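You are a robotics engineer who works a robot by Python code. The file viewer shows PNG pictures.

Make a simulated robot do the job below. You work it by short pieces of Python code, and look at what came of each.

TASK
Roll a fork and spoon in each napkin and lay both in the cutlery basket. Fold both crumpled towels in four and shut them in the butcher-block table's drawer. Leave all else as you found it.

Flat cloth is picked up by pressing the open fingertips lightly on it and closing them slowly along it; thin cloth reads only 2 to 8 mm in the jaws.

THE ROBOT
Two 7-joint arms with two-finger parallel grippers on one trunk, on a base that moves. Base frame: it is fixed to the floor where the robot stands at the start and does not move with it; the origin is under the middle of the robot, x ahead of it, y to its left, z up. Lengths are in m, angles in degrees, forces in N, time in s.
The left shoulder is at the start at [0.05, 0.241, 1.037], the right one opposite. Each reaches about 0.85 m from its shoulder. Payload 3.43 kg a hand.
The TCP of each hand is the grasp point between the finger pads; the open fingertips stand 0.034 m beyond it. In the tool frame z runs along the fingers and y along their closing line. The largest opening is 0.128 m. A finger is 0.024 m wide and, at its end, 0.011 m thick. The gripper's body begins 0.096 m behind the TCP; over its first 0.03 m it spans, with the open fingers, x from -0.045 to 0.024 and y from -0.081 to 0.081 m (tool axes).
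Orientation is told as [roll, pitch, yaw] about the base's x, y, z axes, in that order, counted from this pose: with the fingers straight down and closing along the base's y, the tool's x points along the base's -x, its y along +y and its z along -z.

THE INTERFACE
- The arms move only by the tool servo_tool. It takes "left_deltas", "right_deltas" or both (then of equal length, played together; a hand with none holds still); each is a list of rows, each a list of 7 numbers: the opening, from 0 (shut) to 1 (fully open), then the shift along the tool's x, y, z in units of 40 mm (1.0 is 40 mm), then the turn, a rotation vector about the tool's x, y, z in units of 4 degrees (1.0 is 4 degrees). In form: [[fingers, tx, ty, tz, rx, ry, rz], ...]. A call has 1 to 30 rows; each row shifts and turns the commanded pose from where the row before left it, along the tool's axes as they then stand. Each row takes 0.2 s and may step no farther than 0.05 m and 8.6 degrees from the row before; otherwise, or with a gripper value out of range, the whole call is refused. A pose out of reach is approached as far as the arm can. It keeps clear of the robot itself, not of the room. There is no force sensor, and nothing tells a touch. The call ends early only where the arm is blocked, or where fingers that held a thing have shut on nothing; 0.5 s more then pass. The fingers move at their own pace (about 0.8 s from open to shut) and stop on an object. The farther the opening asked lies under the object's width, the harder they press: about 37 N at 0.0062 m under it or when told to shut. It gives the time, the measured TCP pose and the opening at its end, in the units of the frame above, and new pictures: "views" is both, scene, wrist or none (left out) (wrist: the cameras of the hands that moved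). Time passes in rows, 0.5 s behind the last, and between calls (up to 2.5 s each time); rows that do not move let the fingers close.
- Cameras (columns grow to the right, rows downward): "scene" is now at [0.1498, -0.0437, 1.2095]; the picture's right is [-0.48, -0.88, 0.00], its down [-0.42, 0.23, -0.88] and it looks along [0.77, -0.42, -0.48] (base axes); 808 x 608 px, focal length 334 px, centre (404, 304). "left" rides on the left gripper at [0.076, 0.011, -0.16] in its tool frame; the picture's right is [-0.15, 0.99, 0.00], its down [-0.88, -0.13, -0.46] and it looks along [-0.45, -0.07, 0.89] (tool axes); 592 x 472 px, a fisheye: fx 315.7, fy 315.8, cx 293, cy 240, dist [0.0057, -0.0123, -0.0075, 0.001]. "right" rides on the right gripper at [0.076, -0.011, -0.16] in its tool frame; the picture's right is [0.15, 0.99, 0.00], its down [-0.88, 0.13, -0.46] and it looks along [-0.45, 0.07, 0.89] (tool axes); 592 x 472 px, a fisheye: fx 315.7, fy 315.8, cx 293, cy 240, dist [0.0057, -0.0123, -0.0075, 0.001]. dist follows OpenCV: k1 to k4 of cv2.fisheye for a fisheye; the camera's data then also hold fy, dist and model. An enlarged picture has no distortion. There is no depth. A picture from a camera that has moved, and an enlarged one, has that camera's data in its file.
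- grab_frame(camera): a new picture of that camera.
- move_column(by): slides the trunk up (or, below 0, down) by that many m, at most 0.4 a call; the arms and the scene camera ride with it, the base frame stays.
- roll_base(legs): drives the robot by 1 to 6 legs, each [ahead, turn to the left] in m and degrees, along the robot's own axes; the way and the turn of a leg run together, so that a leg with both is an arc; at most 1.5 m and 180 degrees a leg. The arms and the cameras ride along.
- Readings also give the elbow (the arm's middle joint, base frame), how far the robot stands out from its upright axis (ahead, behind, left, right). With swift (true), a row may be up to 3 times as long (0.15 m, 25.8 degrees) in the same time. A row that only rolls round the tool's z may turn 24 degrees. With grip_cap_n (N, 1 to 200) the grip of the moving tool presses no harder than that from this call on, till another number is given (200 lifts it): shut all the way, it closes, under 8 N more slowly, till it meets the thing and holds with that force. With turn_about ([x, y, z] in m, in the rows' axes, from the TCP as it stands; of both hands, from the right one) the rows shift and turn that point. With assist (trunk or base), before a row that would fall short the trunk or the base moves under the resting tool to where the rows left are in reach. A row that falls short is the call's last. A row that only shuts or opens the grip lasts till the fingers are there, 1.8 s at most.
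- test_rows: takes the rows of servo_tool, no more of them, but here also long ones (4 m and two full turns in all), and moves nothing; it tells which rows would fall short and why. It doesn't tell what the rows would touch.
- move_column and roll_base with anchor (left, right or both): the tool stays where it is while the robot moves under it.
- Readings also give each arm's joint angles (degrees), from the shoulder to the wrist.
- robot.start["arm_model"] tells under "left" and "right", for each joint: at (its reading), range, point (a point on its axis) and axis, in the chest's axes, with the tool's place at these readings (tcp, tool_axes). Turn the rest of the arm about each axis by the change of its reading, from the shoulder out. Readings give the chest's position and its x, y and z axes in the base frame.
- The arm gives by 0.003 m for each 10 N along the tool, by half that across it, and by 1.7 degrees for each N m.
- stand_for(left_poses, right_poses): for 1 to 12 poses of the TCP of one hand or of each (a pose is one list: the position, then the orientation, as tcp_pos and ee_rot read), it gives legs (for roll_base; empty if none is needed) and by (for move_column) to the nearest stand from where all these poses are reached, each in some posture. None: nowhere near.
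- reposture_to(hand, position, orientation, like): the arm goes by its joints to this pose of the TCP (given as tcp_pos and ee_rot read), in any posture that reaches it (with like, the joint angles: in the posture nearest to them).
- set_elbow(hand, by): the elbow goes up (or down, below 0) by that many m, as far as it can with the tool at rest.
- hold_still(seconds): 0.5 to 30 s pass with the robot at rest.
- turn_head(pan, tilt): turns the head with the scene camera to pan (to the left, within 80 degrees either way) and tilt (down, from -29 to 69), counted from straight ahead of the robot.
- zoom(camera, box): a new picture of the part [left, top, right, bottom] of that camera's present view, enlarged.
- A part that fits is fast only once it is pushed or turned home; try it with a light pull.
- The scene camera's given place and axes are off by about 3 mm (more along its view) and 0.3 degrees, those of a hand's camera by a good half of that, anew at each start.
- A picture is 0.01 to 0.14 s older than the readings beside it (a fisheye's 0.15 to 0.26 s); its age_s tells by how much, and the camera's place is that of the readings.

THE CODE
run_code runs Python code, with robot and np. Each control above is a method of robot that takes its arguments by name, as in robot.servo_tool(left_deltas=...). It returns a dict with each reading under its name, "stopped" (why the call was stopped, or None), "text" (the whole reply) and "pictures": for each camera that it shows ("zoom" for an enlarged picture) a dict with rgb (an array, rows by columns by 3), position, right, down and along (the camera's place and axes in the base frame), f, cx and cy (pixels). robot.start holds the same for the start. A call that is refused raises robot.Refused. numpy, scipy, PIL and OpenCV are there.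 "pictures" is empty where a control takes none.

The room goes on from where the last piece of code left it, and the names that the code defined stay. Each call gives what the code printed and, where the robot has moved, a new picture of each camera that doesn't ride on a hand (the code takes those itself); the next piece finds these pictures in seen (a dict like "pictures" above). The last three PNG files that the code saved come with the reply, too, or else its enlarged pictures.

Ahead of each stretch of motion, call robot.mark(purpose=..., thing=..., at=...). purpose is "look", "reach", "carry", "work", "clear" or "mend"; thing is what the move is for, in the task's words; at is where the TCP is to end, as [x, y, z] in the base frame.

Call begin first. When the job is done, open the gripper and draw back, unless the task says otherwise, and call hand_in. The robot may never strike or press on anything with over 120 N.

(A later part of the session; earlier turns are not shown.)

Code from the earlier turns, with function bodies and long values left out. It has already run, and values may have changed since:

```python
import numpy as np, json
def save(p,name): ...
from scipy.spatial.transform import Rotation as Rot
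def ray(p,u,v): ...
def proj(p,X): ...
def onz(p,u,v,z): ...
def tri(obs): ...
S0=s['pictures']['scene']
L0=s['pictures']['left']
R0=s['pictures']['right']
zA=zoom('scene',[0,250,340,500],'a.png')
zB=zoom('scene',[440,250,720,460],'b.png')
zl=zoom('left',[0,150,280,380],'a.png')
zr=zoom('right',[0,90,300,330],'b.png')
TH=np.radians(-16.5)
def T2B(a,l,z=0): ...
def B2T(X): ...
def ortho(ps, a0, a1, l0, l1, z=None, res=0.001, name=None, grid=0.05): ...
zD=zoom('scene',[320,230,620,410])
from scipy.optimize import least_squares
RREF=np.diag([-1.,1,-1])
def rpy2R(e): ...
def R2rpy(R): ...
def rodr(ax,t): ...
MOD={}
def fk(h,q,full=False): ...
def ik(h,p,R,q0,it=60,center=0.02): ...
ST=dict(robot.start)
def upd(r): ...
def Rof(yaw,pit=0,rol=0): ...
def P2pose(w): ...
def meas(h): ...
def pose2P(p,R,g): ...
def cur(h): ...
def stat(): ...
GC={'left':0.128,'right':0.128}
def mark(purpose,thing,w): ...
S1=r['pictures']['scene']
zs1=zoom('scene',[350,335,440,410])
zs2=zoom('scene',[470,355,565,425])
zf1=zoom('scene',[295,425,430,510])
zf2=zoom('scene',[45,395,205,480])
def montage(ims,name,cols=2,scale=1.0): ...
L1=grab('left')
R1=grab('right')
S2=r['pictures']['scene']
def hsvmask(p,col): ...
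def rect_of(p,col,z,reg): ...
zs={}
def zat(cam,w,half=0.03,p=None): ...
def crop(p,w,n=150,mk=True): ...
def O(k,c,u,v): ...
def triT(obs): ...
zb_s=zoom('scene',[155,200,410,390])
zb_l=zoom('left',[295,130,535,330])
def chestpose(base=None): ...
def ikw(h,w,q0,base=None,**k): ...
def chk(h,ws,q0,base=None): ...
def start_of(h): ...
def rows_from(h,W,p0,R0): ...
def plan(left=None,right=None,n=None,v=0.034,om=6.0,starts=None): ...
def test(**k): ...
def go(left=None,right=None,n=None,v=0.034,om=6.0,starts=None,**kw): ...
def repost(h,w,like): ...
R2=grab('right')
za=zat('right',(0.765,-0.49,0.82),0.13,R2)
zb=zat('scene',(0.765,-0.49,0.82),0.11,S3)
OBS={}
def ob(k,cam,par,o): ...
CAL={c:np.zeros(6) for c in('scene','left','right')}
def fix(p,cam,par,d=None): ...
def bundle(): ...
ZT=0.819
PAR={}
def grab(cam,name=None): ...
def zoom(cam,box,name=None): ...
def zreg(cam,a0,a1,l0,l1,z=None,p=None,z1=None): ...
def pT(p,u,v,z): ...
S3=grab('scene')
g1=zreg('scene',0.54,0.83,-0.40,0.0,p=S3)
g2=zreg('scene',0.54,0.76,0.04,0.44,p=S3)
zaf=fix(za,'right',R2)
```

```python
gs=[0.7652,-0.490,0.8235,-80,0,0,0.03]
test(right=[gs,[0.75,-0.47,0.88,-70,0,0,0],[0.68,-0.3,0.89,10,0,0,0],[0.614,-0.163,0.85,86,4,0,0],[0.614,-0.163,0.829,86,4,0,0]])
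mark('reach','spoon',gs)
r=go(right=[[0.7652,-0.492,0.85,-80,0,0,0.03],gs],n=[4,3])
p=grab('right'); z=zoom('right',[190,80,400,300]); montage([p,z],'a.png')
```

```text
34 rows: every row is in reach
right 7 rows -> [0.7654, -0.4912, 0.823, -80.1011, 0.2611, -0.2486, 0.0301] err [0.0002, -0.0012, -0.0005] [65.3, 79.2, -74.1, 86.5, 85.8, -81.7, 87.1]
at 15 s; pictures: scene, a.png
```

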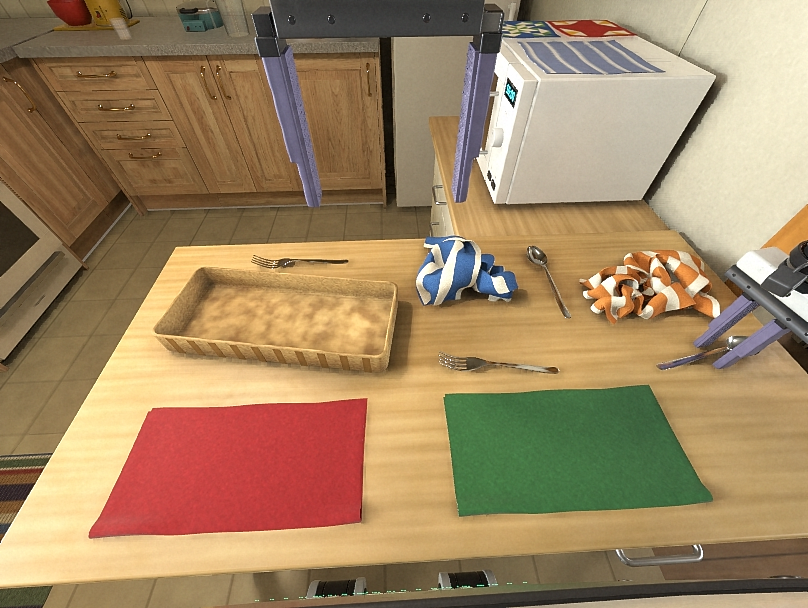

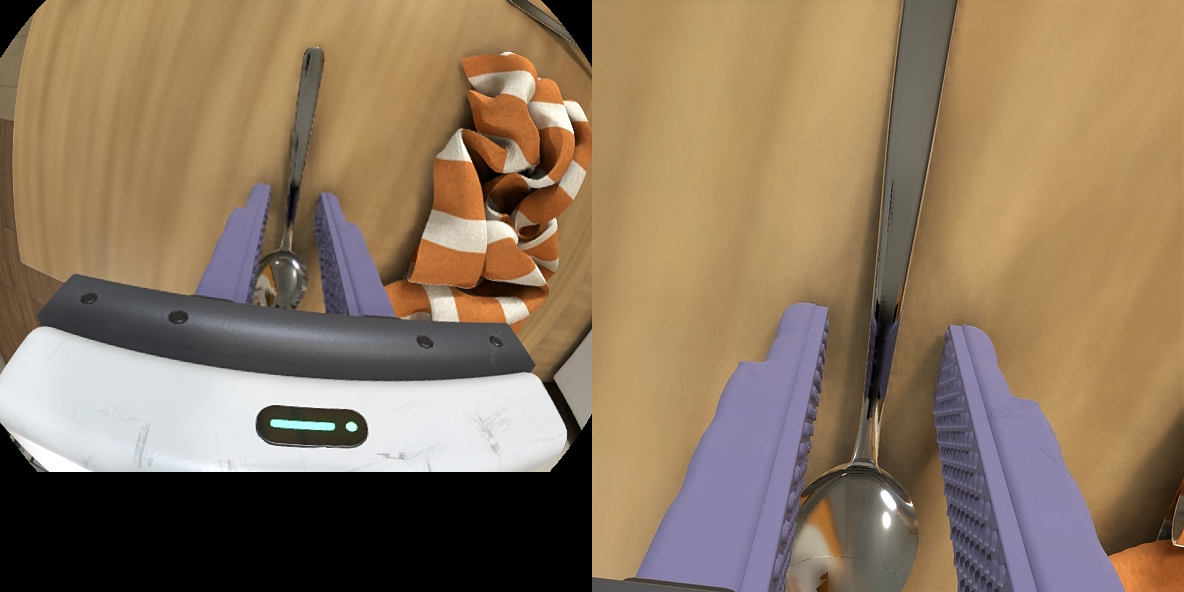

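```python
ob('s2','right',p['raw'],(p['raw'],314,46.5)); ob('neck2','right',p['raw'],(z['raw'],862-592,466))
def grip(h,opening,**kw):
    hs=[h] if isinstance(h,str) else h
    r=upd(robot.servo_tool(**{x+'_deltas':[[opening/0.128,0,0,0,0,0,0]] for x in hs},views='none',**kw))
    for x in hs: GC[x]=opening
    print('grip',[ST[x+'_grip_width'] for x in hs]); return r
grip('right',0)
if ST['right_grip_width']>0.002:
    mark('carry','spoon',[0.614,-0.163,0.829,86,3,0])
    r=go(right=[[0.758,-0.48,0.865,-76,0,0,0],[0.68,-0.31,0.89,10,0,0,0],[0.614,-0.163,0.845,86,3,0,0]],om=7)
p=grab('right'); z=zat('scene',(0.62,-0.17,0.83),0.17); montage([p,z],'a.png')
bundle()
```

```text
grip [0.0058]
right 27 rows -> [0.6138, -0.1629, 0.8443, 86.1001, 2.9999, 0.1043, 0.0058] err [-0.0002, 0.0001, -0.0007] [69.4, 58.0, -81.7, 141.4, 79.0, -93.0, -3.7]
scene [ 0.16 -0.08 -0.04] [-2.6  0.1  5.5]
left [ 0.08 -0.12  0.02] [-0.9 -0.2 -3.8]
right [-0.12  0.03 -0.04] [1.  0.8 3. ]
f1 [ 0.7494 -0.2281  0.8222] sz 0.0027 [0.0001, 0.0006, 0.0008, 0.0001, 0.0009]
s2 [ 0.7472 -0.3897  0.8221] sz 0.0024 [0.0003, 0.0015, 0.0004, 0.0008, 0.0003, 0.001, 0.0007, 0.0012]
s1 [ 0.8548 -0.2832  0.8218] sz 0.0027 [0.0005, 0.0007, 0.0008, 0.0001, 0.0004]
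TNR [ 0.5202 -0.6257  0.8193] sz 0.0022 [0.0005, 0.0005, 0.0001, 0.0004, 0.0007]
TNL [0.5216 0.515  0.8117] sz 0.0077 [0.0003, 0.0003]
f2 [1.0312 0.1251 0.8171] sz 0.0082 [0.0002, 0.0001, 0.0003]
TFL [1.0937 0.5085 0.8201] sz 0.0042 [0.0005, 0.0002, 0.0003]
gFR [ 0.7187 -0.3603  0.8209] sz 0.0024 [0.0009, 0.0003, 0.001, 0.0004, 0.0013]
neck2 [ 0.7697 -0.5158  0.8357] sz 0.0029 [0.0004, 0.0003, 0.0004, 0.0003]
at 22 s; pictures: scene, a.png
```

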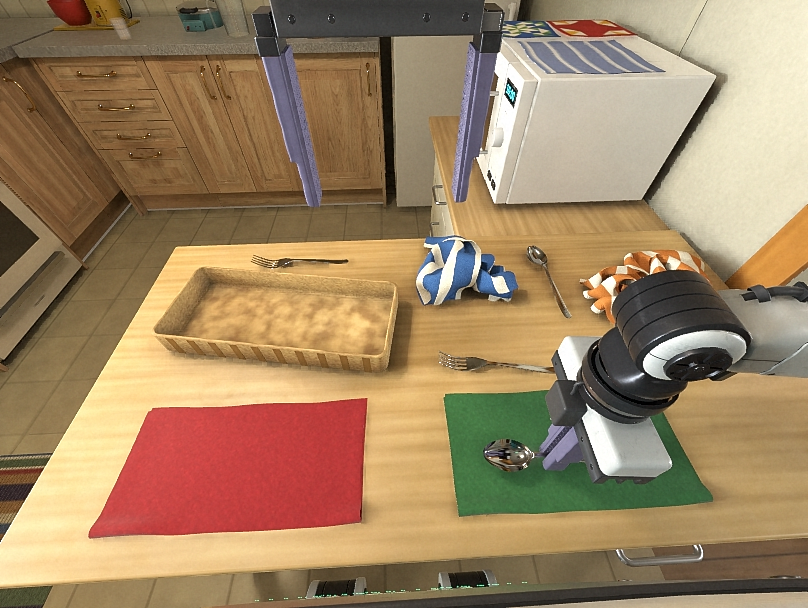

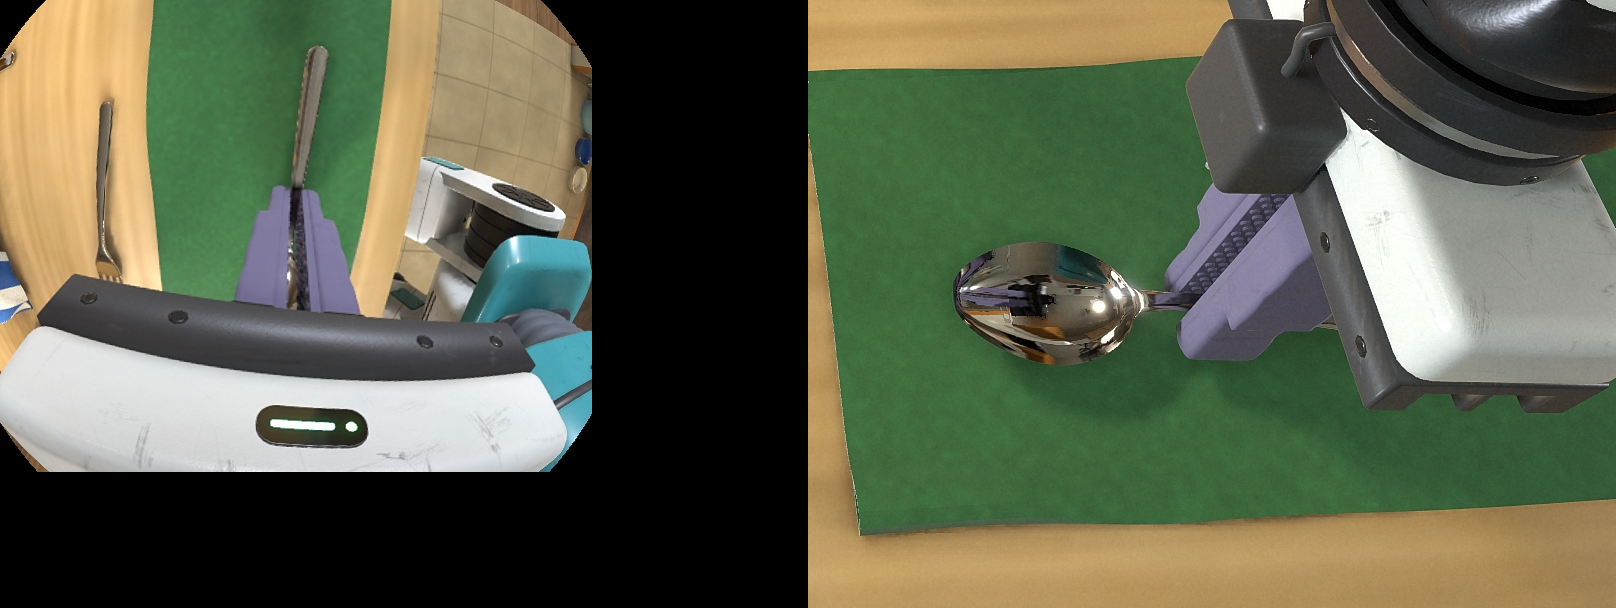

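```python
S4=grab('scene'); f2z=zreg('scene',0.98,1.08,0.09,0.35,p=S4)
mark('carry','spoon',[0.614,-0.163,0.8275,86,3,0])
go(right=[[0.614,-0.163,0.8275,86,3,0,0]],n=[2])
grip('right',0.022)
mark('reach','fork',[0.762,-0.134,0.8235,82.3,0,0])
Lw=[[0.84,0.12,1.06,-30,-3,0,0.09],[0.95,0.2,0.98,-70,-8,0,0.05],[1.012,0.222,0.90,-90,-11,0,0.03]]
Rw=[[0.618,-0.162,0.865,86,2,0,0.022],[0.72,-0.142,0.885,83,0,0,0.03],[0.762,-0.134,0.85,82.3,0,0,0.03]]
test(left=Lw,right=Rw)
go(left=Lw,right=Rw,om=7)
pl=grab('left');pr=grab('right'); zl_=zat('left',(1.03,0.22,0.825),0.12,pl); zr_=zat('right',(0.762,-0.134,0.825),0.12,pr)
montage([pl,pr,zl_,zr_],'a.png'); save(f2z,'b.png')
```

```text
right 2 rows -> [0.6134, -0.163, 0.827, 86.0949, 2.9069, -0.0021, 0.0058] err [-0.0006, -0.0, -0.0005] [67.1, 57.9, -83.5, 140.6, 75.1, -91.5, -4.1]
grip [0.0218]
17 rows: every row is in reach
left 15 rows -> [1.0119, 0.2213, 0.8993, -90.1772, -10.9996, -0.1363, 0.0299] err [-0.0001, -0.0007, -0.0007] [95.6, 19.3, -103.4, 52.0, 95.6, -74.9, -57.7]
right 15 rows -> [0.7624, -0.1346, 0.8507, 82.5, 0.0261, -0.1983, 0.0286] err [0.0004, -0.0006, 0.0007] [74.9, 43.2, -80.3, 111.9, 79.6, -93.6, -15.0]
at 26 s; pictures: scene, a.png, b.png
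```

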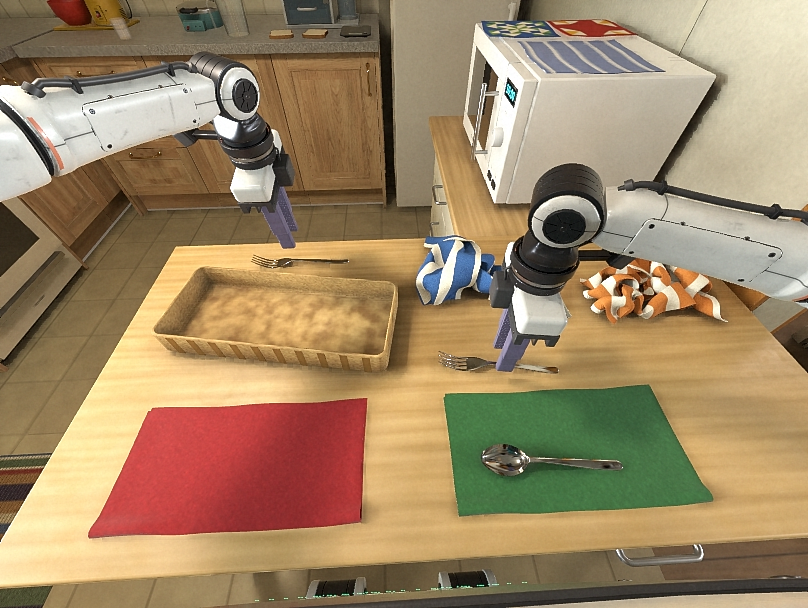

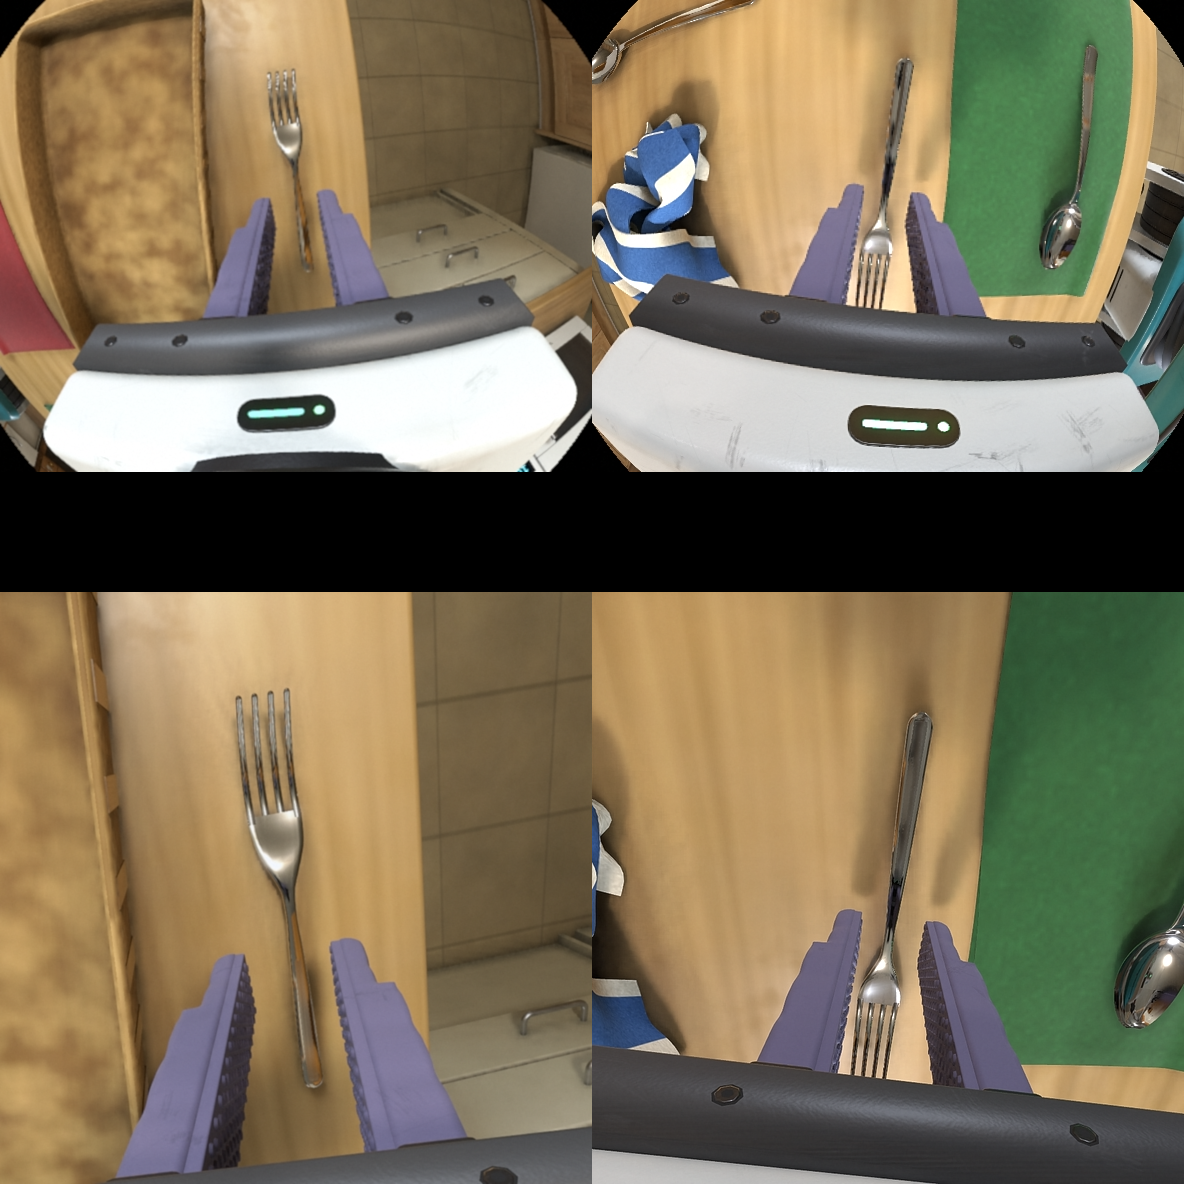

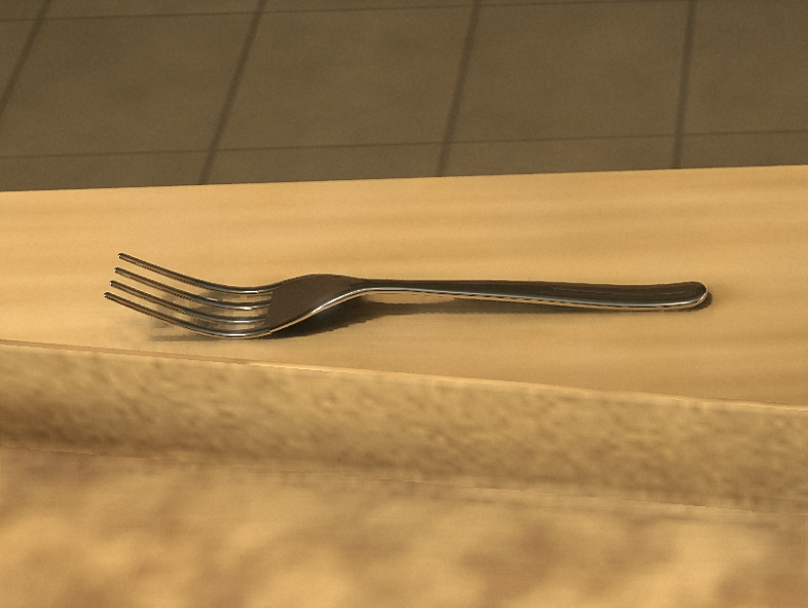

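```python
ob('f2','left',pl['raw'],(zl_['raw'],314,1088-592)); ob('f2','scene',S4['raw'],(f2z['raw'],708,295))
ob('f2neck','left',pl['raw'],(zl_['raw'],288,897-592)); ob('f2neck','scene',S4['raw'],(f2z['raw'],371,284))
ob('f2tine','left',pl['raw'],(zl_['raw'],287,690-592)); ob('f2tine','scene',S4['raw'],(f2z['raw'],119,255)); ob('f2tine','scene',S1,(zf2,877-808,989-608))
ob('f1','right',pr['raw'],(zr_['raw'],921-592,712-592))
bundle()
print('f1 neck',pT(zr_,890-592,950-592,0.836),'f1 head',pT(zr_,879-592,1002-592,0.824))
print('spoon on green',pT(pr,1091-592,44,0.826),pT(pr,1074-592,204,0.839),pT(pr,1050-592,268,0.839))
```

```text
scene [ 0.22 -0.08  0.02] [-1.2  0.2  5.8]
left [ 0.09 -0.15 -0.  ] [-1.9 -0.2 -3.5]
right [-0.07 -0.03  0.01] [0.6 1.4 3.6]
f1 [ 0.7496 -0.2296  0.8223] sz 0.0024 [0.0003, 0.0005, 0.0013, 0.0, 0.0007, 0.0011]
s2 [ 0.747  -0.3905  0.8227] sz 0.0022 [0.0002, 0.0014, 0.0005, 0.0009, 0.0002, 0.0013, 0.0008, 0.0012]
s1 [ 0.8544 -0.2844  0.8226] sz 0.0023 [0.0004, 0.0007, 0.0008, 0.0003, 0.0003]
TNR [ 0.5201 -0.6259  0.8197] sz 0.0021 [0.0005, 0.0007, 0.0003, 0.0005, 0.0007]
TNL [0.5221 0.511  0.8142] sz 0.0065 [0.0006, 0.0006]
f2 [1.0264 0.1225 0.822 ] sz 0.0028 [0.0004, 0.0003, 0.0002, 0.0004, 0.0004]
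TFL [1.0937 0.5061 0.8216] sz 0.0038 [0.0005, 0.0001, 0.0004]
gFR [ 0.7185 -0.3611  0.8215] sz 0.0022 [0.0008, 0.0002, 0.0009, 0.0004, 0.0013]
neck2 [ 0.7692 -0.5161  0.8365] sz 0.0026 [0.0003, 0.0003, 0.0005, 0.0002]
f2neck [1.0271 0.235  0.8312] sz 0.0033 [0.0003, 0.0003]
f2tine [1.0373 0.3178 0.8395] sz 0.0033 [0.0003, 0.0004, 0.0001]
f1 neck [ 0.7614 -0.1236  0.836 ] f1 head [ 0.7673 -0.0852  0.824 ]
spoon on green [ 0.6083 -0.2661  0.826 ] [ 0.6147 -0.1382  0.839 ] [ 0.6218 -0.0803  0.839 ]
at 26 s; pictures: none, as the robot has not moved
```

```python
ZT=0.8195
Lg=[1.0278,0.221,0.8238,-89.5,-7,0,0.022]; Rg=[0.7608,-0.132,0.8232,83,0,0,0.024]
Lw=[[1.025,0.221,0.85,-89.5,-7,0,0.022],Lg]; Rw=[[0.7612,-0.133,0.836,83,0,0,0.024],Rg]
test(left=Lw,right=Rw)
mark('reach','fork',Rg)
go(left=Lw,right=Rw,n=[3,3])
grip(['left','right'],0)
pl=grab('left');pr=grab('right'); montage([zoom('left',[190,30,400,300]),zoom('right',[190,30,400,300])],'a.png')
```

```text
3 rows: every row is in reach
left 6 rows -> [1.0281, 0.2212, 0.8243, -89.4915, -7.0006, -0.0383, 0.0218] err [0.0003, 0.0002, 0.0005] [85.2, 6.5, -100.8, 24.4, 96.3, -74.3, -71.4]
right 6 rows -> [0.7613, -0.1315, 0.823, 82.5, 0.0261, -0.1983, 0.0257] err [0.0005, 0.0005, -0.0002] [72.1, 42.6, -82.0, 111.0, 76.2, -90.9, -15.0]
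grip [0.0059, 0.0061]
at 29 s; pictures: scene, a.png
```

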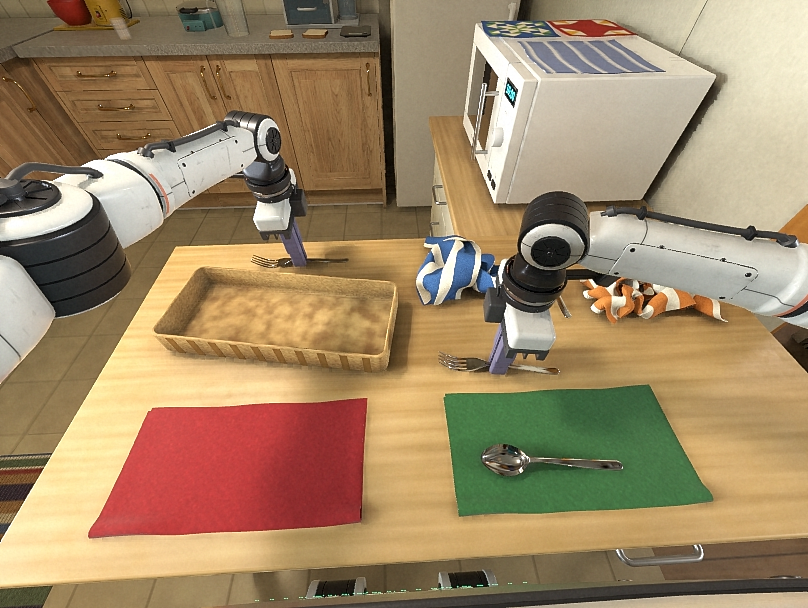

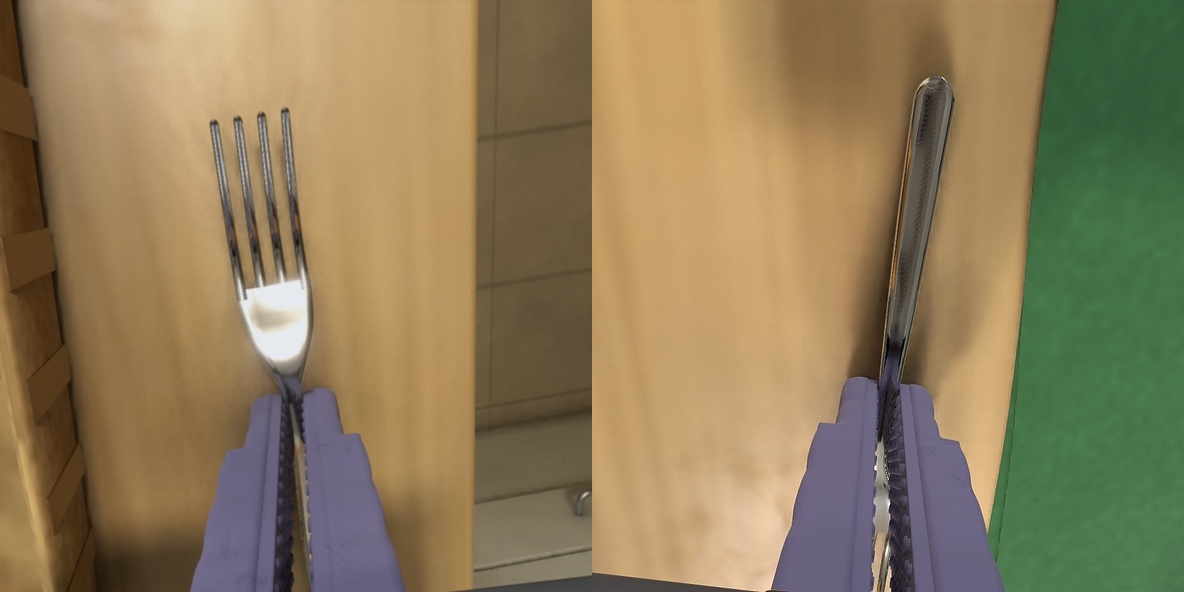

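```python
Lw=[[1.025,0.221,0.885,-90,-9,0,0],[0.93,0.22,0.915,-90,-6,0,0],[0.72,0.215,0.90,-90,0,0,0],[0.633,0.213,0.85,-90,0,0,0]]
Rw=[[0.757,-0.135,0.85,83,0,0,0],[0.725,-0.165,0.868,85,0,0,0],[0.66,-0.215,0.868,89,1,0,0],[0.633,-0.226,0.85,90,1,0,0]]
test(left=Lw+[[0.633,0.213,0.828,-90,0,0,0]],right=Rw+[[0.633,-0.226,0.828,90,1,0,0]])
mark('carry','fork',[0.633,-0.226,0.828,90,1,0])
go(left=Lw,right=Rw)
pl=grab('left');pr=grab('right'); montage([pl,pr],'a.png')
```

```text
16 rows: every row is in reach
left 15 rows -> [0.633, 0.2118, 0.85, -89.7, 0.0016, 0.3, 0.0059] err [-0.0, -0.0012, 0.0] [99.3, 49.6, -111.4, 139.4, 83.1, -76.4, -0.2]
right 15 rows -> [0.6326, -0.227, 0.8491, 90.0037, 0.7, 0.3, 0.0061] err [-0.0004, -0.001, -0.0009] [68.5, 73.2, -79.0, 140.5, 79.5, -88.6, -23.1]
at 33 s; pictures: scene, a.png
```

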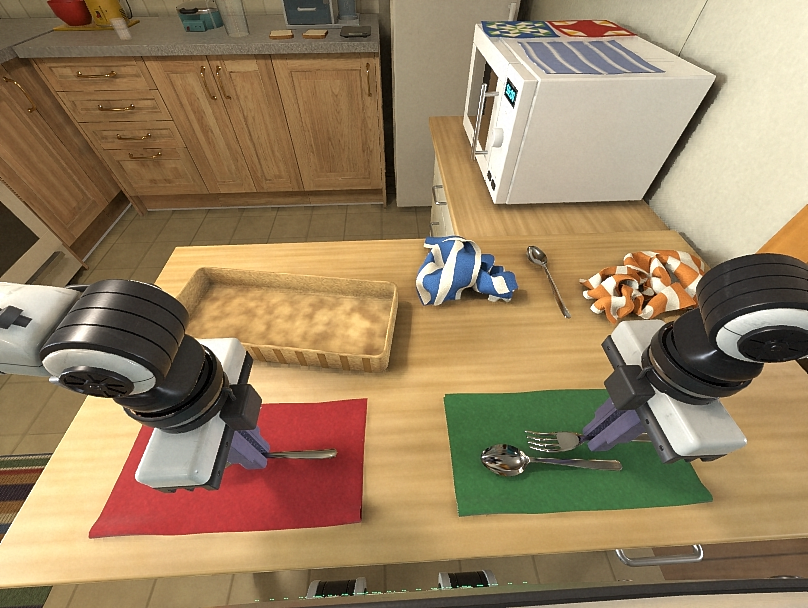

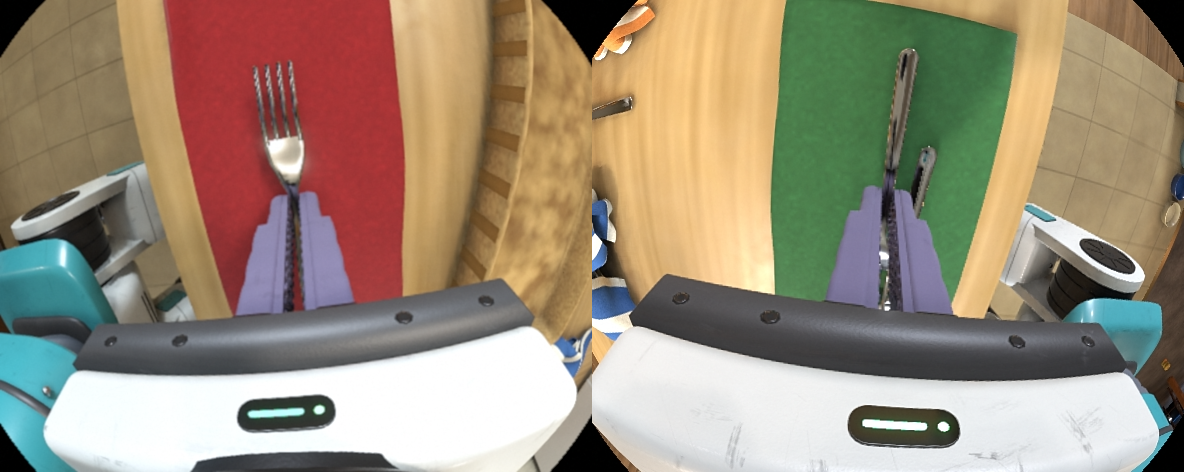

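```python
mark('carry','fork',[0.633,-0.226,0.8275,90,1,0])
go(left=[[0.633,0.213,0.828,-90,0,0,0]],right=[[0.633,-0.226,0.8275,90,1,0,0]],n=[3])
grip(['left','right'],0.013)
mark('reach','spoon',[0.955,-0.280,0.8235,2.5,0,0])
Lw=[[0.635,0.215,0.865,-90,0,0,0.013],[0.635,0.30,0.915,-90,0,-4,0.02],[0.63,0.40,0.94,-90,0,-8,0.04]]
Rw=[[0.636,-0.226,0.865,88,0,0,0.013],[0.80,-0.255,0.91,45,0,0,0.025],[0.955,-0.280,0.86,2.5,0,0,0.028]]
test(left=Lw,right=Rw)
go(left=Lw,right=Rw,om=7)
pr=grab('right'); zr_=zat('right',(0.955,-0.28,0.825),0.12,pr); S5=grab('scene')
g1=zreg('scene',0.54,0.74,-0.38,-0.02,p=S5); g2=zreg('scene',0.54,0.74,0.06,0.42,p=S5)
ortho([S5,g1,g2],0.53,0.75,-0.40,0.44,z=0.828,res=0.0006,name='b.png'); save(zr_,'a.png')
```

```text
left 3 rows -> [0.6326, 0.2135, 0.8281, -90.201, 0.201, -0.2993, 0.0059] err [-0.0004, 0.0005, 0.0001] [96.1, 50.0, -113.5, 138.5, 78.5, -74.4, -1.0]
right 3 rows -> [0.6333, -0.2256, 0.8278, 89.9955, 1.3, -0.1999, 0.0061] err [0.0003, 0.0004, 0.0003] [65.8, 71.6, -81.0, 138.9, 75.6, -87.1, -22.9]
grip [0.013, 0.0131]
18 rows: every row is in reach
left 16 rows -> [0.6294, 0.3998, 0.9405, -90.0732, -0.188, -7.9003, 0.04] err [-0.0006, -0.0002, 0.0005] [111.8, 98.6, -100.6, 132.1, 101.5, -95.6, -54.9]
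right 16 rows -> [0.9545, -0.2787, 0.8614, 2.8, 0.0147, 0.2996, 0.0263] err [-0.0005, 0.0013, 0.0014] [79.7, 33.2, -74.7, 53.4, 77.7, -92.4, 16.0]
at 38 s; pictures: scene, b.png, a.png
```

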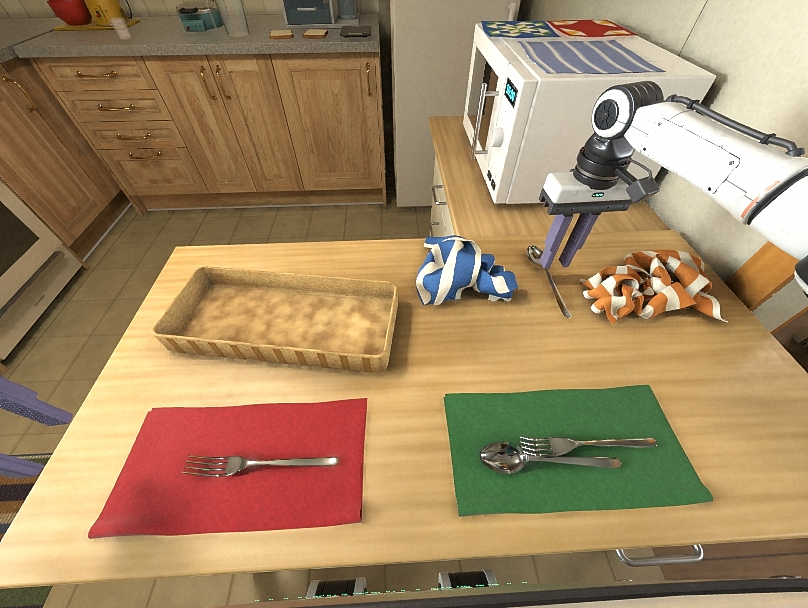

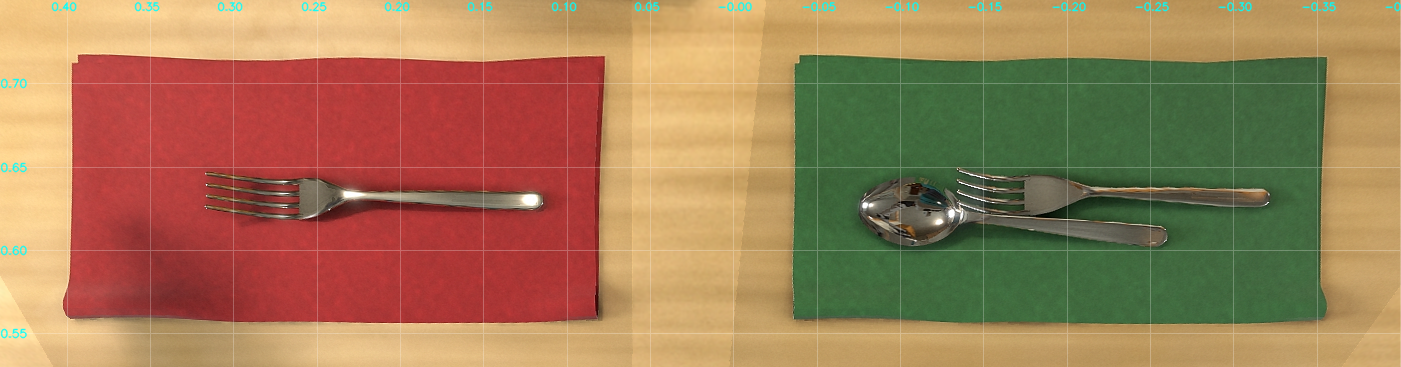

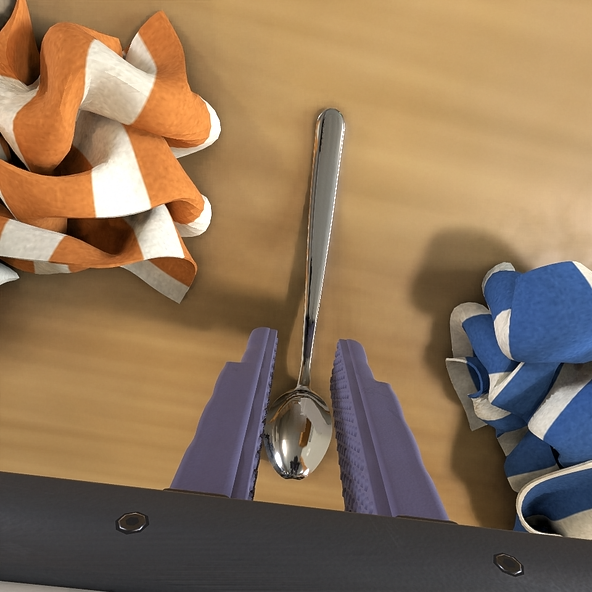

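```python
e=pT(zr_,332,108,0.8225);nk=pT(zr_,304,388,0.8365);print(e,nk); d=(nk-e)[:2];d/=np.linalg.norm(d); yw=np.degrees(np.arctan2(d[1],d[0]));g=e[:2]+0.101*d;print(g,yw)
Rg=[g[0],g[1],0.8232,yw,0,0,0.022]
go(right=[Rg],n=[4]); grip('right',0)
B=(0.248,0.014,28,1.166)
chk('right',[[0.614,0.274,0.828,86,0,0],[0.565,0.155,0.82,90,-4,0],[0.635,0.155,0.85,90,55,0],[0.71,0.155,0.82,90,4,0],[0.62,0.155,0.85,90,-50,0],[0.85,0.14,0.84,82,-25,0]],[72,42,-82,111,76,-90,-15],B)
chk('left',[[0.565,0.325,0.82,-90,-4,0],[0.635,0.325,0.85,-90,55,0],[0.71,0.325,0.82,-90,4,0],[0.62,0.325,0.85,-90,-50,0],[0.87,0.30,0.84,-98,-25,0]],ST['left_joint angles'],B)
```

```text
[ 0.853  -0.2853  0.8225] [ 0.9801 -0.2726  0.8365]
[ 0.95349954 -0.27525795] 5.706129806550258
right 4 rows -> [0.9539, -0.2758, 0.8226, 5.3999, -0.4265, -0.261, 0.022] err [0.0004, -0.0005, -0.0006] [77.0, 32.7, -77.6, 53.1, 77.7, -87.3, 14.2]
grip [0.0058]
[0.614, 0.274, 0.828, 86.0, 0.0, 0.0] q [84.0, 1.0, -94.0, 78.0, 85.0, -84.0, 19.0] err 0.000 0.0 elbow [ 0.36 -0.23 -0.04]
[0.565, 0.155, 0.82, 90.0, -4.0, 0.0] q [87.0, 16.0, -102.0, 114.0, 79.0, -82.0, 37.0] err 0.000 0.0 elbow [ 0.35 -0.31 -0.02]
[0.635, 0.155, 0.85, 90.0, 55.0, 0.0] q [71.0, 13.0, -82.0, 43.0, 122.0, -108.0, -28.0] err 0.000 0.0 elbow [ 0.34 -0.29 -0.1 ]
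[0.71, 0.155, 0.82, 90.0, 4.0, 0.0] q [83.0, 25.0, -93.0, 87.0, 88.0, -83.0, 0.0] err 0.000 0.0 elbow [ 0.34 -0.36 -0.04]
[0.62, 0.155, 0.85, 90.0, -50.0, 0.0] q [98.0, -12.0, -123.0, 115.0, 63.0, -102.0, 70.0] err 0.000 0.0 elbow [ 0.35 -0.16  0.03]
[0.85, 0.14, 0.84, 82.0, -25.0, 0.0] q [84.0, 28.0, -97.0, 89.0, 60.0, -81.0, 12.0] err 0.000 0.0 elbow [ 0.33 -0.37 -0.03]
[0.565, 0.325, 0.82, -90.0, -4.0, 0.0] q [83.0, 37.0, -96.0, 110.0, 78.0, -80.0, -44.0] err 0.000 0.0 elbow [ 0.31  0.41 -0.03]
[0.635, 0.325, 0.85, -90.0, 55.0, 0.0] q [79.0, -18.0, -104.0, 7.0, 96.0, -113.0, -93.0] err 0.025 20.6 elbow [ 0.33  0.13 -0.06]
[0.71, 0.325, 0.82, -90.0, 4.0, 0.0] q [84.0, -21.0, -86.0, 4.0, 85.0, -88.0, -125.0] err 0.067 31.9 elbow [ 0.33  0.11 -0.03]
[0.62, 0.325, 0.85, -90.0, -50.0, 0.0] q [128.0, -21.0, -99.0, 4.0, 73.0, -96.0, -170.0] err 0.520 96.1 elbow [0.27 0.11 0.17]
[0.87, 0.3, 0.84, -98.0, -25.0, 0.0] q [91.0, -21.0, -69.0, 4.0, 86.0, -57.0, -132.0] err 0.157 29.1 elbow [0.33 0.11 0.01]
at 40 s; pictures: scene
```

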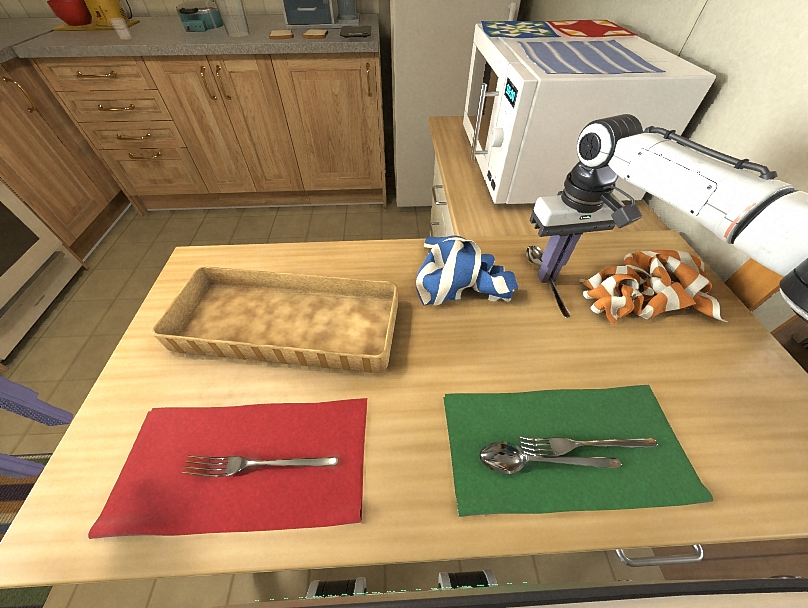

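```python
import warnings; warnings.filterwarnings('ignore')
_j4=np.radians(np.linspace(4,144,281)); _u=np.array([0.02,0,-0.31]);_f=np.array([-0.02,0,-0.30])
_w=np.array([_u+rodr(np.array([0,-1.,0]),t)@_f for t in _j4]); _d=np.linalg.norm(_w,axis=1); _k=int(np.argmax(_d))
PSI=np.radians(np.arange(-180,180,5))
def aik(h,p,R):
    sg=1 if h=='left' else -1; S=np.array([0.05,sg*0.2412,0]); W=p-0.236*R[:,2]; v=W-S; d=np.linalg.norm(v)
    if d>_d[_k] or d<_d[-1]: return None,-1000*max(d-_d[_k],_d[-1]-d),None
    j4=np.interp(-d,-_d[_k:],_j4[_k:]); R4=rodr(np.array([0,-1.,0]),j4); w0=_u+R4@_f; n=v/d
    R0_=Rot.align_vectors([n],[w0/np.linalg.norm(w0)])[0]
    Rs=Rot.from_rotvec(PSI[:,None]*n)*R0_; e=Rs.as_euler('YXZ',degrees=True)
    j1=-e[:,0];j2=sg*e[:,1];j3=sg*e[:,2]
    wrap=lambda x:(x+180)%360-180
    Q=[]
    Rw=(Rs*Rot.from_matrix(R4)).inv()*Rot.from_matrix(R@RREF.T); ew=Rw.as_euler('ZYZ',degrees=True)
    for a in((j1,j2,j3),(wrap(j1+180),180-j2,wrap(j3+180))):
        Q.append(np.c_[a[0],a[1],a[2],np.full(len(j1),np.degrees(j4)),sg*ew[:,0],-ew[:,1],sg*ew[:,2]])
    Q=np.vstack(Q); El=np.vstack([S+Rs.apply(_u)]*2); rg=MOD[h]['rg']
    mg=np.minimum(Q-rg[:,0],rg[:,1]-Q); mg[:,3]=np.minimum(144-Q[:,3],Q[:,3]-8); m=mg.min(1)
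    m=np.minimum(m,(El[:,2]+0.22)*300); m=np.minimum(m,(sg*El[:,1]-0.12)*300)
    i=int(np.argmax(m)); return Q[i],m[i],El[i]
def marg(h,w,base=None):
    c,Rc=chestpose(base); p,R=P2pose(w); pc=Rc.T@(p-c);Rr=Rc.T@R
    q,m,el=aik(h,pc,Rr)
    for back,rad in((0.236,0.06),(0.17,0.06),(0.11,0.08)):
        x=pc-back*Rr[:,2]
        if x[2]>-0.3: m=min(m,300*(np.hypot(max(x[0]-0.16,0),max(abs(x[1])-0.14,0))-rad))
    return m,q
print(marg('right',cur('right')),marg('left',cur('left')))
def search(Ls,Rs,As,Lls,Hs,Zs,top=8):
    out=[]
    for a in As:
        for l in Lls:
            for hd in Hs:
                for z in Zs:
                    B=(a,l,hd,z); ms=[marg('left',w,B)[0] for w in Ls]+[marg('right',w,B)[0] for w in Rs]
                    out.append((min(ms),B,np.round(ms).tolist()))
    out.sort(key=lambda x:-x[0])
    for o in out[:top]: print(round(o[0],1),np.round(o[1],3).tolist(),o[2])
def seq(lc,sg):
    y=-90*sg;l=lc+0.085*sg
    return [[0.565,l,0.82,y,-4,0],[0.635,l,0.85,y,45,0],[0.71,l,0.82,y,4,0],[0.62,l,0.85,y,-45,0]]
search(seq(0.242,1),seq(0.242,-1),[0.2,0.23,0.26,0.29,0.32],[0.03],[0,5,10,15,20,25],[1.1,1.166,1.22])
print()
search(seq(0.242,1),seq(0.242,-1),[0.2,0.23,0.26,0.29,0.32],[0.13,0.24],[0,10,20],[1.1,1.166,1.22])
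```

```text
(np.float64(38.59056800625221), array([  89.65964787,   32.35442889, -106.25963006,   53.21116043,
         99.38829111,  -76.40943199,   14.47564626])) (np.float64(11.83849605736043), array([ -35.9205695 ,   78.78332826,   50.44613083,  132.16150394,
         99.11607442, -101.6771286 ,  -53.74130531]))
-3.7 [0.23, 0.03, 15.0, 1.1] [23.0, -4.0, 34.0, 0.0, 30.0, 9.0, 30.0, 2.0]
-5.3 [0.26, 0.03, 20.0, 1.166] [23.0, -5.0, 37.0, 4.0, 24.0, 22.0, 38.0, -5.0]
-7.1 [0.26, 0.03, 15.0, 1.166] [18.0, 5.0, 38.0, 0.0, 23.0, 18.0, 31.0, -7.0]
-7.1 [0.26, 0.03, 15.0, 1.22] [22.0, 5.0, 39.0, 7.0, 23.0, 16.0, 31.0, -7.0]
-7.2 [0.26, 0.03, 20.0, 1.1] [21.0, -4.0, 34.0, -7.0, 24.0, 19.0, 38.0, -5.0]
-9.4 [0.26, 0.03, 10.0, 1.22] [18.0, 11.0, 40.0, 4.0, 22.0, -8.0, 23.0, -9.0]
-12.1 [0.29, 0.03, 25.0, 1.166] [21.0, -1.0, 38.0, 3.0, 16.0, 29.0, 39.0, -12.0]
-12.1 [0.29, 0.03, 25.0, 1.22] [25.0, -10.0, 39.0, 9.0, 16.0, 30.0, 42.0, -12.0]

1.4 [0.2, 0.24, 0.0, 1.1] [23.0, 2.0, 36.0, 3.0, 23.0, 1.0, 36.0, 3.0]
0.1 [0.2, 0.24, 0.0, 1.166] [25.0, 1.0, 39.0, 3.0, 25.0, 0.0, 39.0, 3.0]
-5.8 [0.23, 0.13, 10.0, 1.166] [20.0, 3.0, 38.0, 2.0, 25.0, 16.0, 39.0, -6.0]
-5.9 [0.23, 0.13, 10.0, 1.22] [24.0, -6.0, 40.0, 4.0, 25.0, 17.0, 39.0, -6.0]
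-6.3 [0.23, 0.24, 0.0, 1.1] [17.0, 10.0, 35.0, -6.0, 17.0, 10.0, 35.0, -6.0]
-6.3 [0.23, 0.24, 0.0, 1.166] [19.0, 12.0, 39.0, -6.0, 19.0, 13.0, 39.0, -6.0]
-6.3 [0.23, 0.24, 0.0, 1.22] [23.0, 13.0, 41.0, -6.0, 23.0, 12.0, 40.0, -6.0]
-11.5 [0.23, 0.24, 10.0, 1.166] [28.0, -11.0, 30.0, -3.0, 11.0, 19.0, 38.0, -12.0]
at 40 s; pictures: none, as the robot has not moved
```

```python
B=(0.265,0.027,17,1.166)
print(marg('right',[0.614,0.274,0.828,86,0,0],B), marg('right',[0.614,0.274,0.828,86,0,8],B))
def rel(w,B0,B1):
    # pose that, riding from stand B0 to stand B1, becomes w
    d=np.array(w[:2])-np.array(B1[:2]); t=np.radians(B0[2]-B1[2]); d=np.array([[np.cos(t),-np.sin(t)],[np.sin(t),np.cos(t)]])@d
    return [B0[0]+d[0],B0[1]+d[1],w[2],w[3]+B0[2]-B1[2]]+list(w[4:])
def basenow():
    x,y,hd=ST['robot x, y, heading']; c=B2T(ST['chest position']); return (c[0],c[1],hd-np.degrees(TH),c[2])
w=rel([0.63,0.24,0.915,86,0,0,0],basenow(),B); print(w)
Rw=[[0.945,-0.275,0.865,7,0,0,0],[0.80,-0.16,0.92,35,0,0,0],w]
test(right=Rw)
```

```text
(np.float64(11.521339325634772), array([ 79.3113103 , -11.47866067, -90.15463425,  70.32155951,
        79.46943539, -88.34103555,  12.96729045])) (np.float64(18.90543416058918), array([ 77.74028232,  -4.09456584, -89.2254645 ,  81.24133322,
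        75.95044563, -81.94292312,  16.40324989]))
[np.float64(0.758875694185121), np.float64(0.13276011924214304), 0.915, np.float64(69.0), 0, 0, 0]
17 rows: every row is in reach
at 40 s; pictures: scene
```

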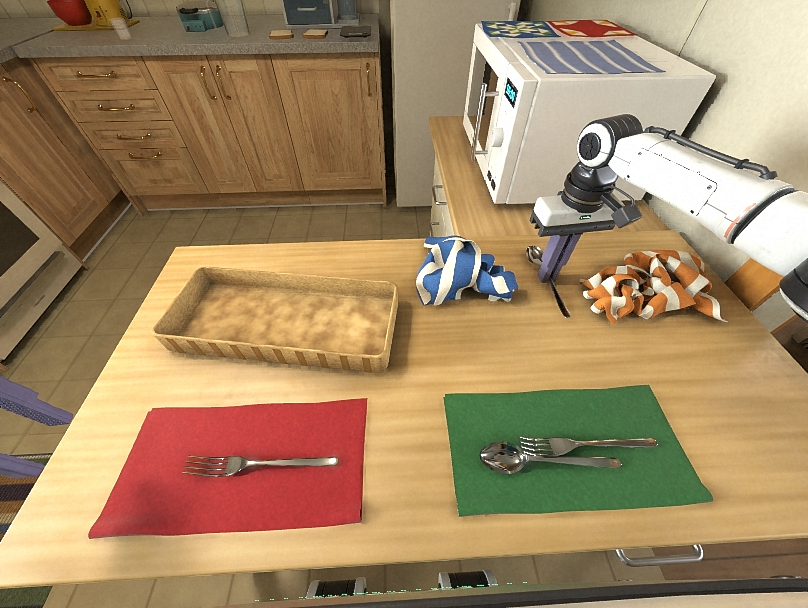

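```python
mark('carry','spoon',[0.614,0.274,0.828,86,0,0])
Rw=[[0.935,-0.275,0.885,7,0,0,0],[0.80,-0.16,0.925,33,0,0,0],w]
go(right=Rw)
r=upd(robot.roll_base(legs=[[-0.08,17]])); stat()
S6=grab('scene'); pr=grab('right'); save(pr,'a.png')
g2=zreg('scene',0.54,0.74,0.06,0.42,p=S6)
ortho([S6,g2],0.50,0.76,-0.40,0.54,z=0.822,res=0.0007,name='b.png')
```

```text
right 17 rows -> [0.7578, 0.1326, 0.916, 69.3003, 0.2806, 0.106, 0.0058] err [-0.0011, -0.0002, 0.001] [85.2, -4.6, -80.6, 79.4, 83.8, -98.6, 13.9]
left [0.43, 0.455, 0.9401, -72.8214, -2.516, -7.4937, 0.04] [116.3, 98.8, -104.6, 132.1, 101.2, -96.4, -54.8]
right [0.6315, 0.2366, 0.916, 86.3001, 0.2994, 0.0194, 0.0058] [85.2, -4.6, -80.6, 79.5, 83.7, -98.6, 14.0]
base [0.267 0.024] 17.2 chest z 1.1656 t 45.4 out [0.48, 0.28, 0.61, 0.3]
at 45 s; pictures: scene, a.png, b.png
```

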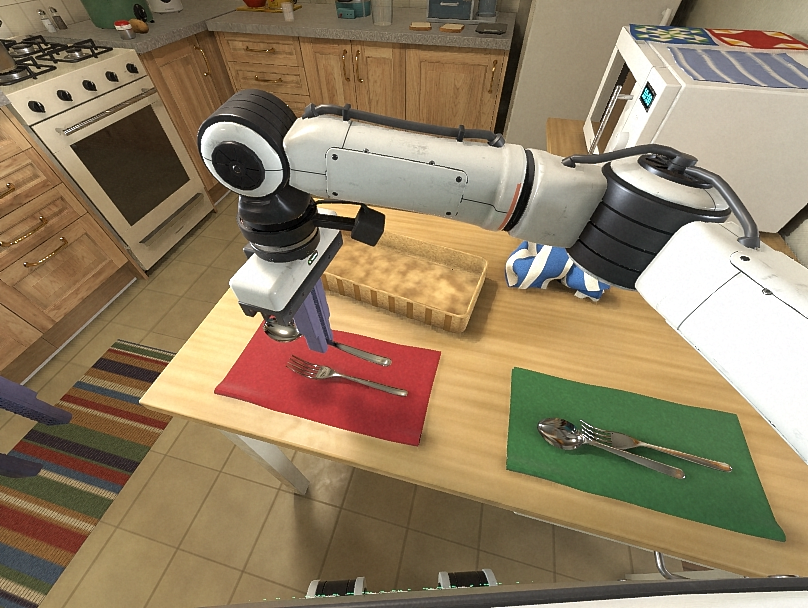

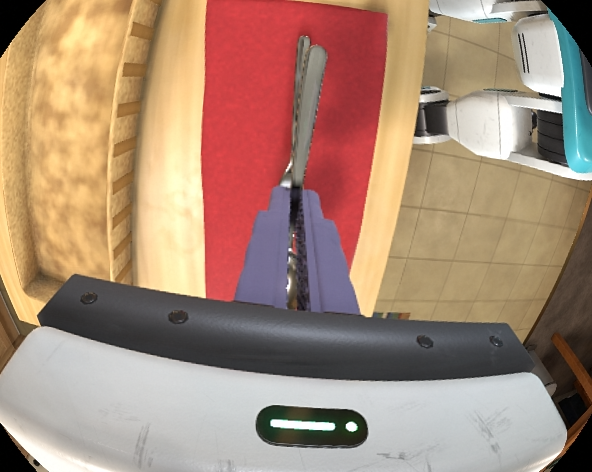

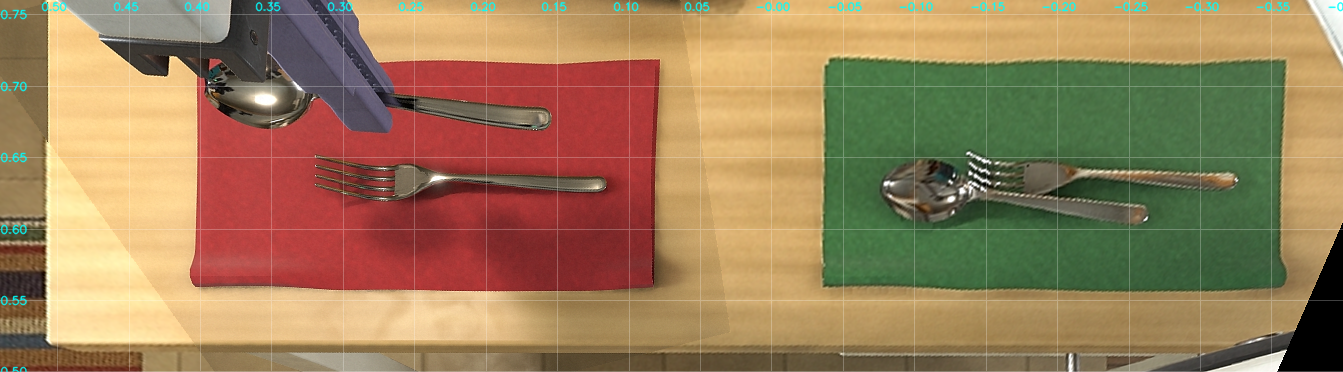

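```python
Rw=[[0.612,0.279,0.855,87,0,0,0],[0.609,0.282,0.832,87,0,0,0]]
test(right=Rw)
go(right=Rw,n=[4,3]); grip('right',0.013)
mark('reach','red napkin',[0.562,0.157,0.82,90,-4,0])
Rw=[[0.607,0.277,0.862,87,0,0,0.013],[0.585,0.21,0.872,89,-2,0,0.025],[0.563,0.157,0.845,90,-4,0,0.03]]
Lw=[[0.455,0.44,0.93,-76,-3,-7,0.035],[0.52,0.385,0.895,-85,-4,-4,0.03],[0.563,0.327,0.845,-90,-4,0,0.03]]
test(left=Lw,right=Rw)
go(left=Lw,right=Rw,n=[3,4,5])
pl=grab('left');pr=grab('right'); montage([pl,pr],'a.png')
z=zreg('scene',0.53,0.74,0.06,0.42,z1=0.86); save(z,'b.png')
```

```text
4 rows: every row is in reach
right 7 rows -> [0.6087, 0.282, 0.8319, 86.8, -0.0998, -0.0056, 0.0058] err [-0.0003, -0.0, -0.0001] [77.5, -13.8, -87.3, 68.3, 76.5, -90.8, 12.1]
grip [0.0128]
7 rows: every row is in reach
left 12 rows -> [0.5634, 0.3268, 0.8451, -89.8005, -4.2, 0.0146, 0.031] err [0.0004, -0.0002, 0.0001] [101.2, 53.0, -113.5, 126.7, 83.1, -72.0, -33.1]
right 12 rows -> [0.5633, 0.157, 0.8452, 89.9806, -3.7001, 0.2994, 0.0286] err [0.0003, -0.0, 0.0002] [77.5, 5.8, -88.9, 109.2, 74.8, -95.5, 29.7]
at 51 s; pictures: scene, a.png, b.png
```

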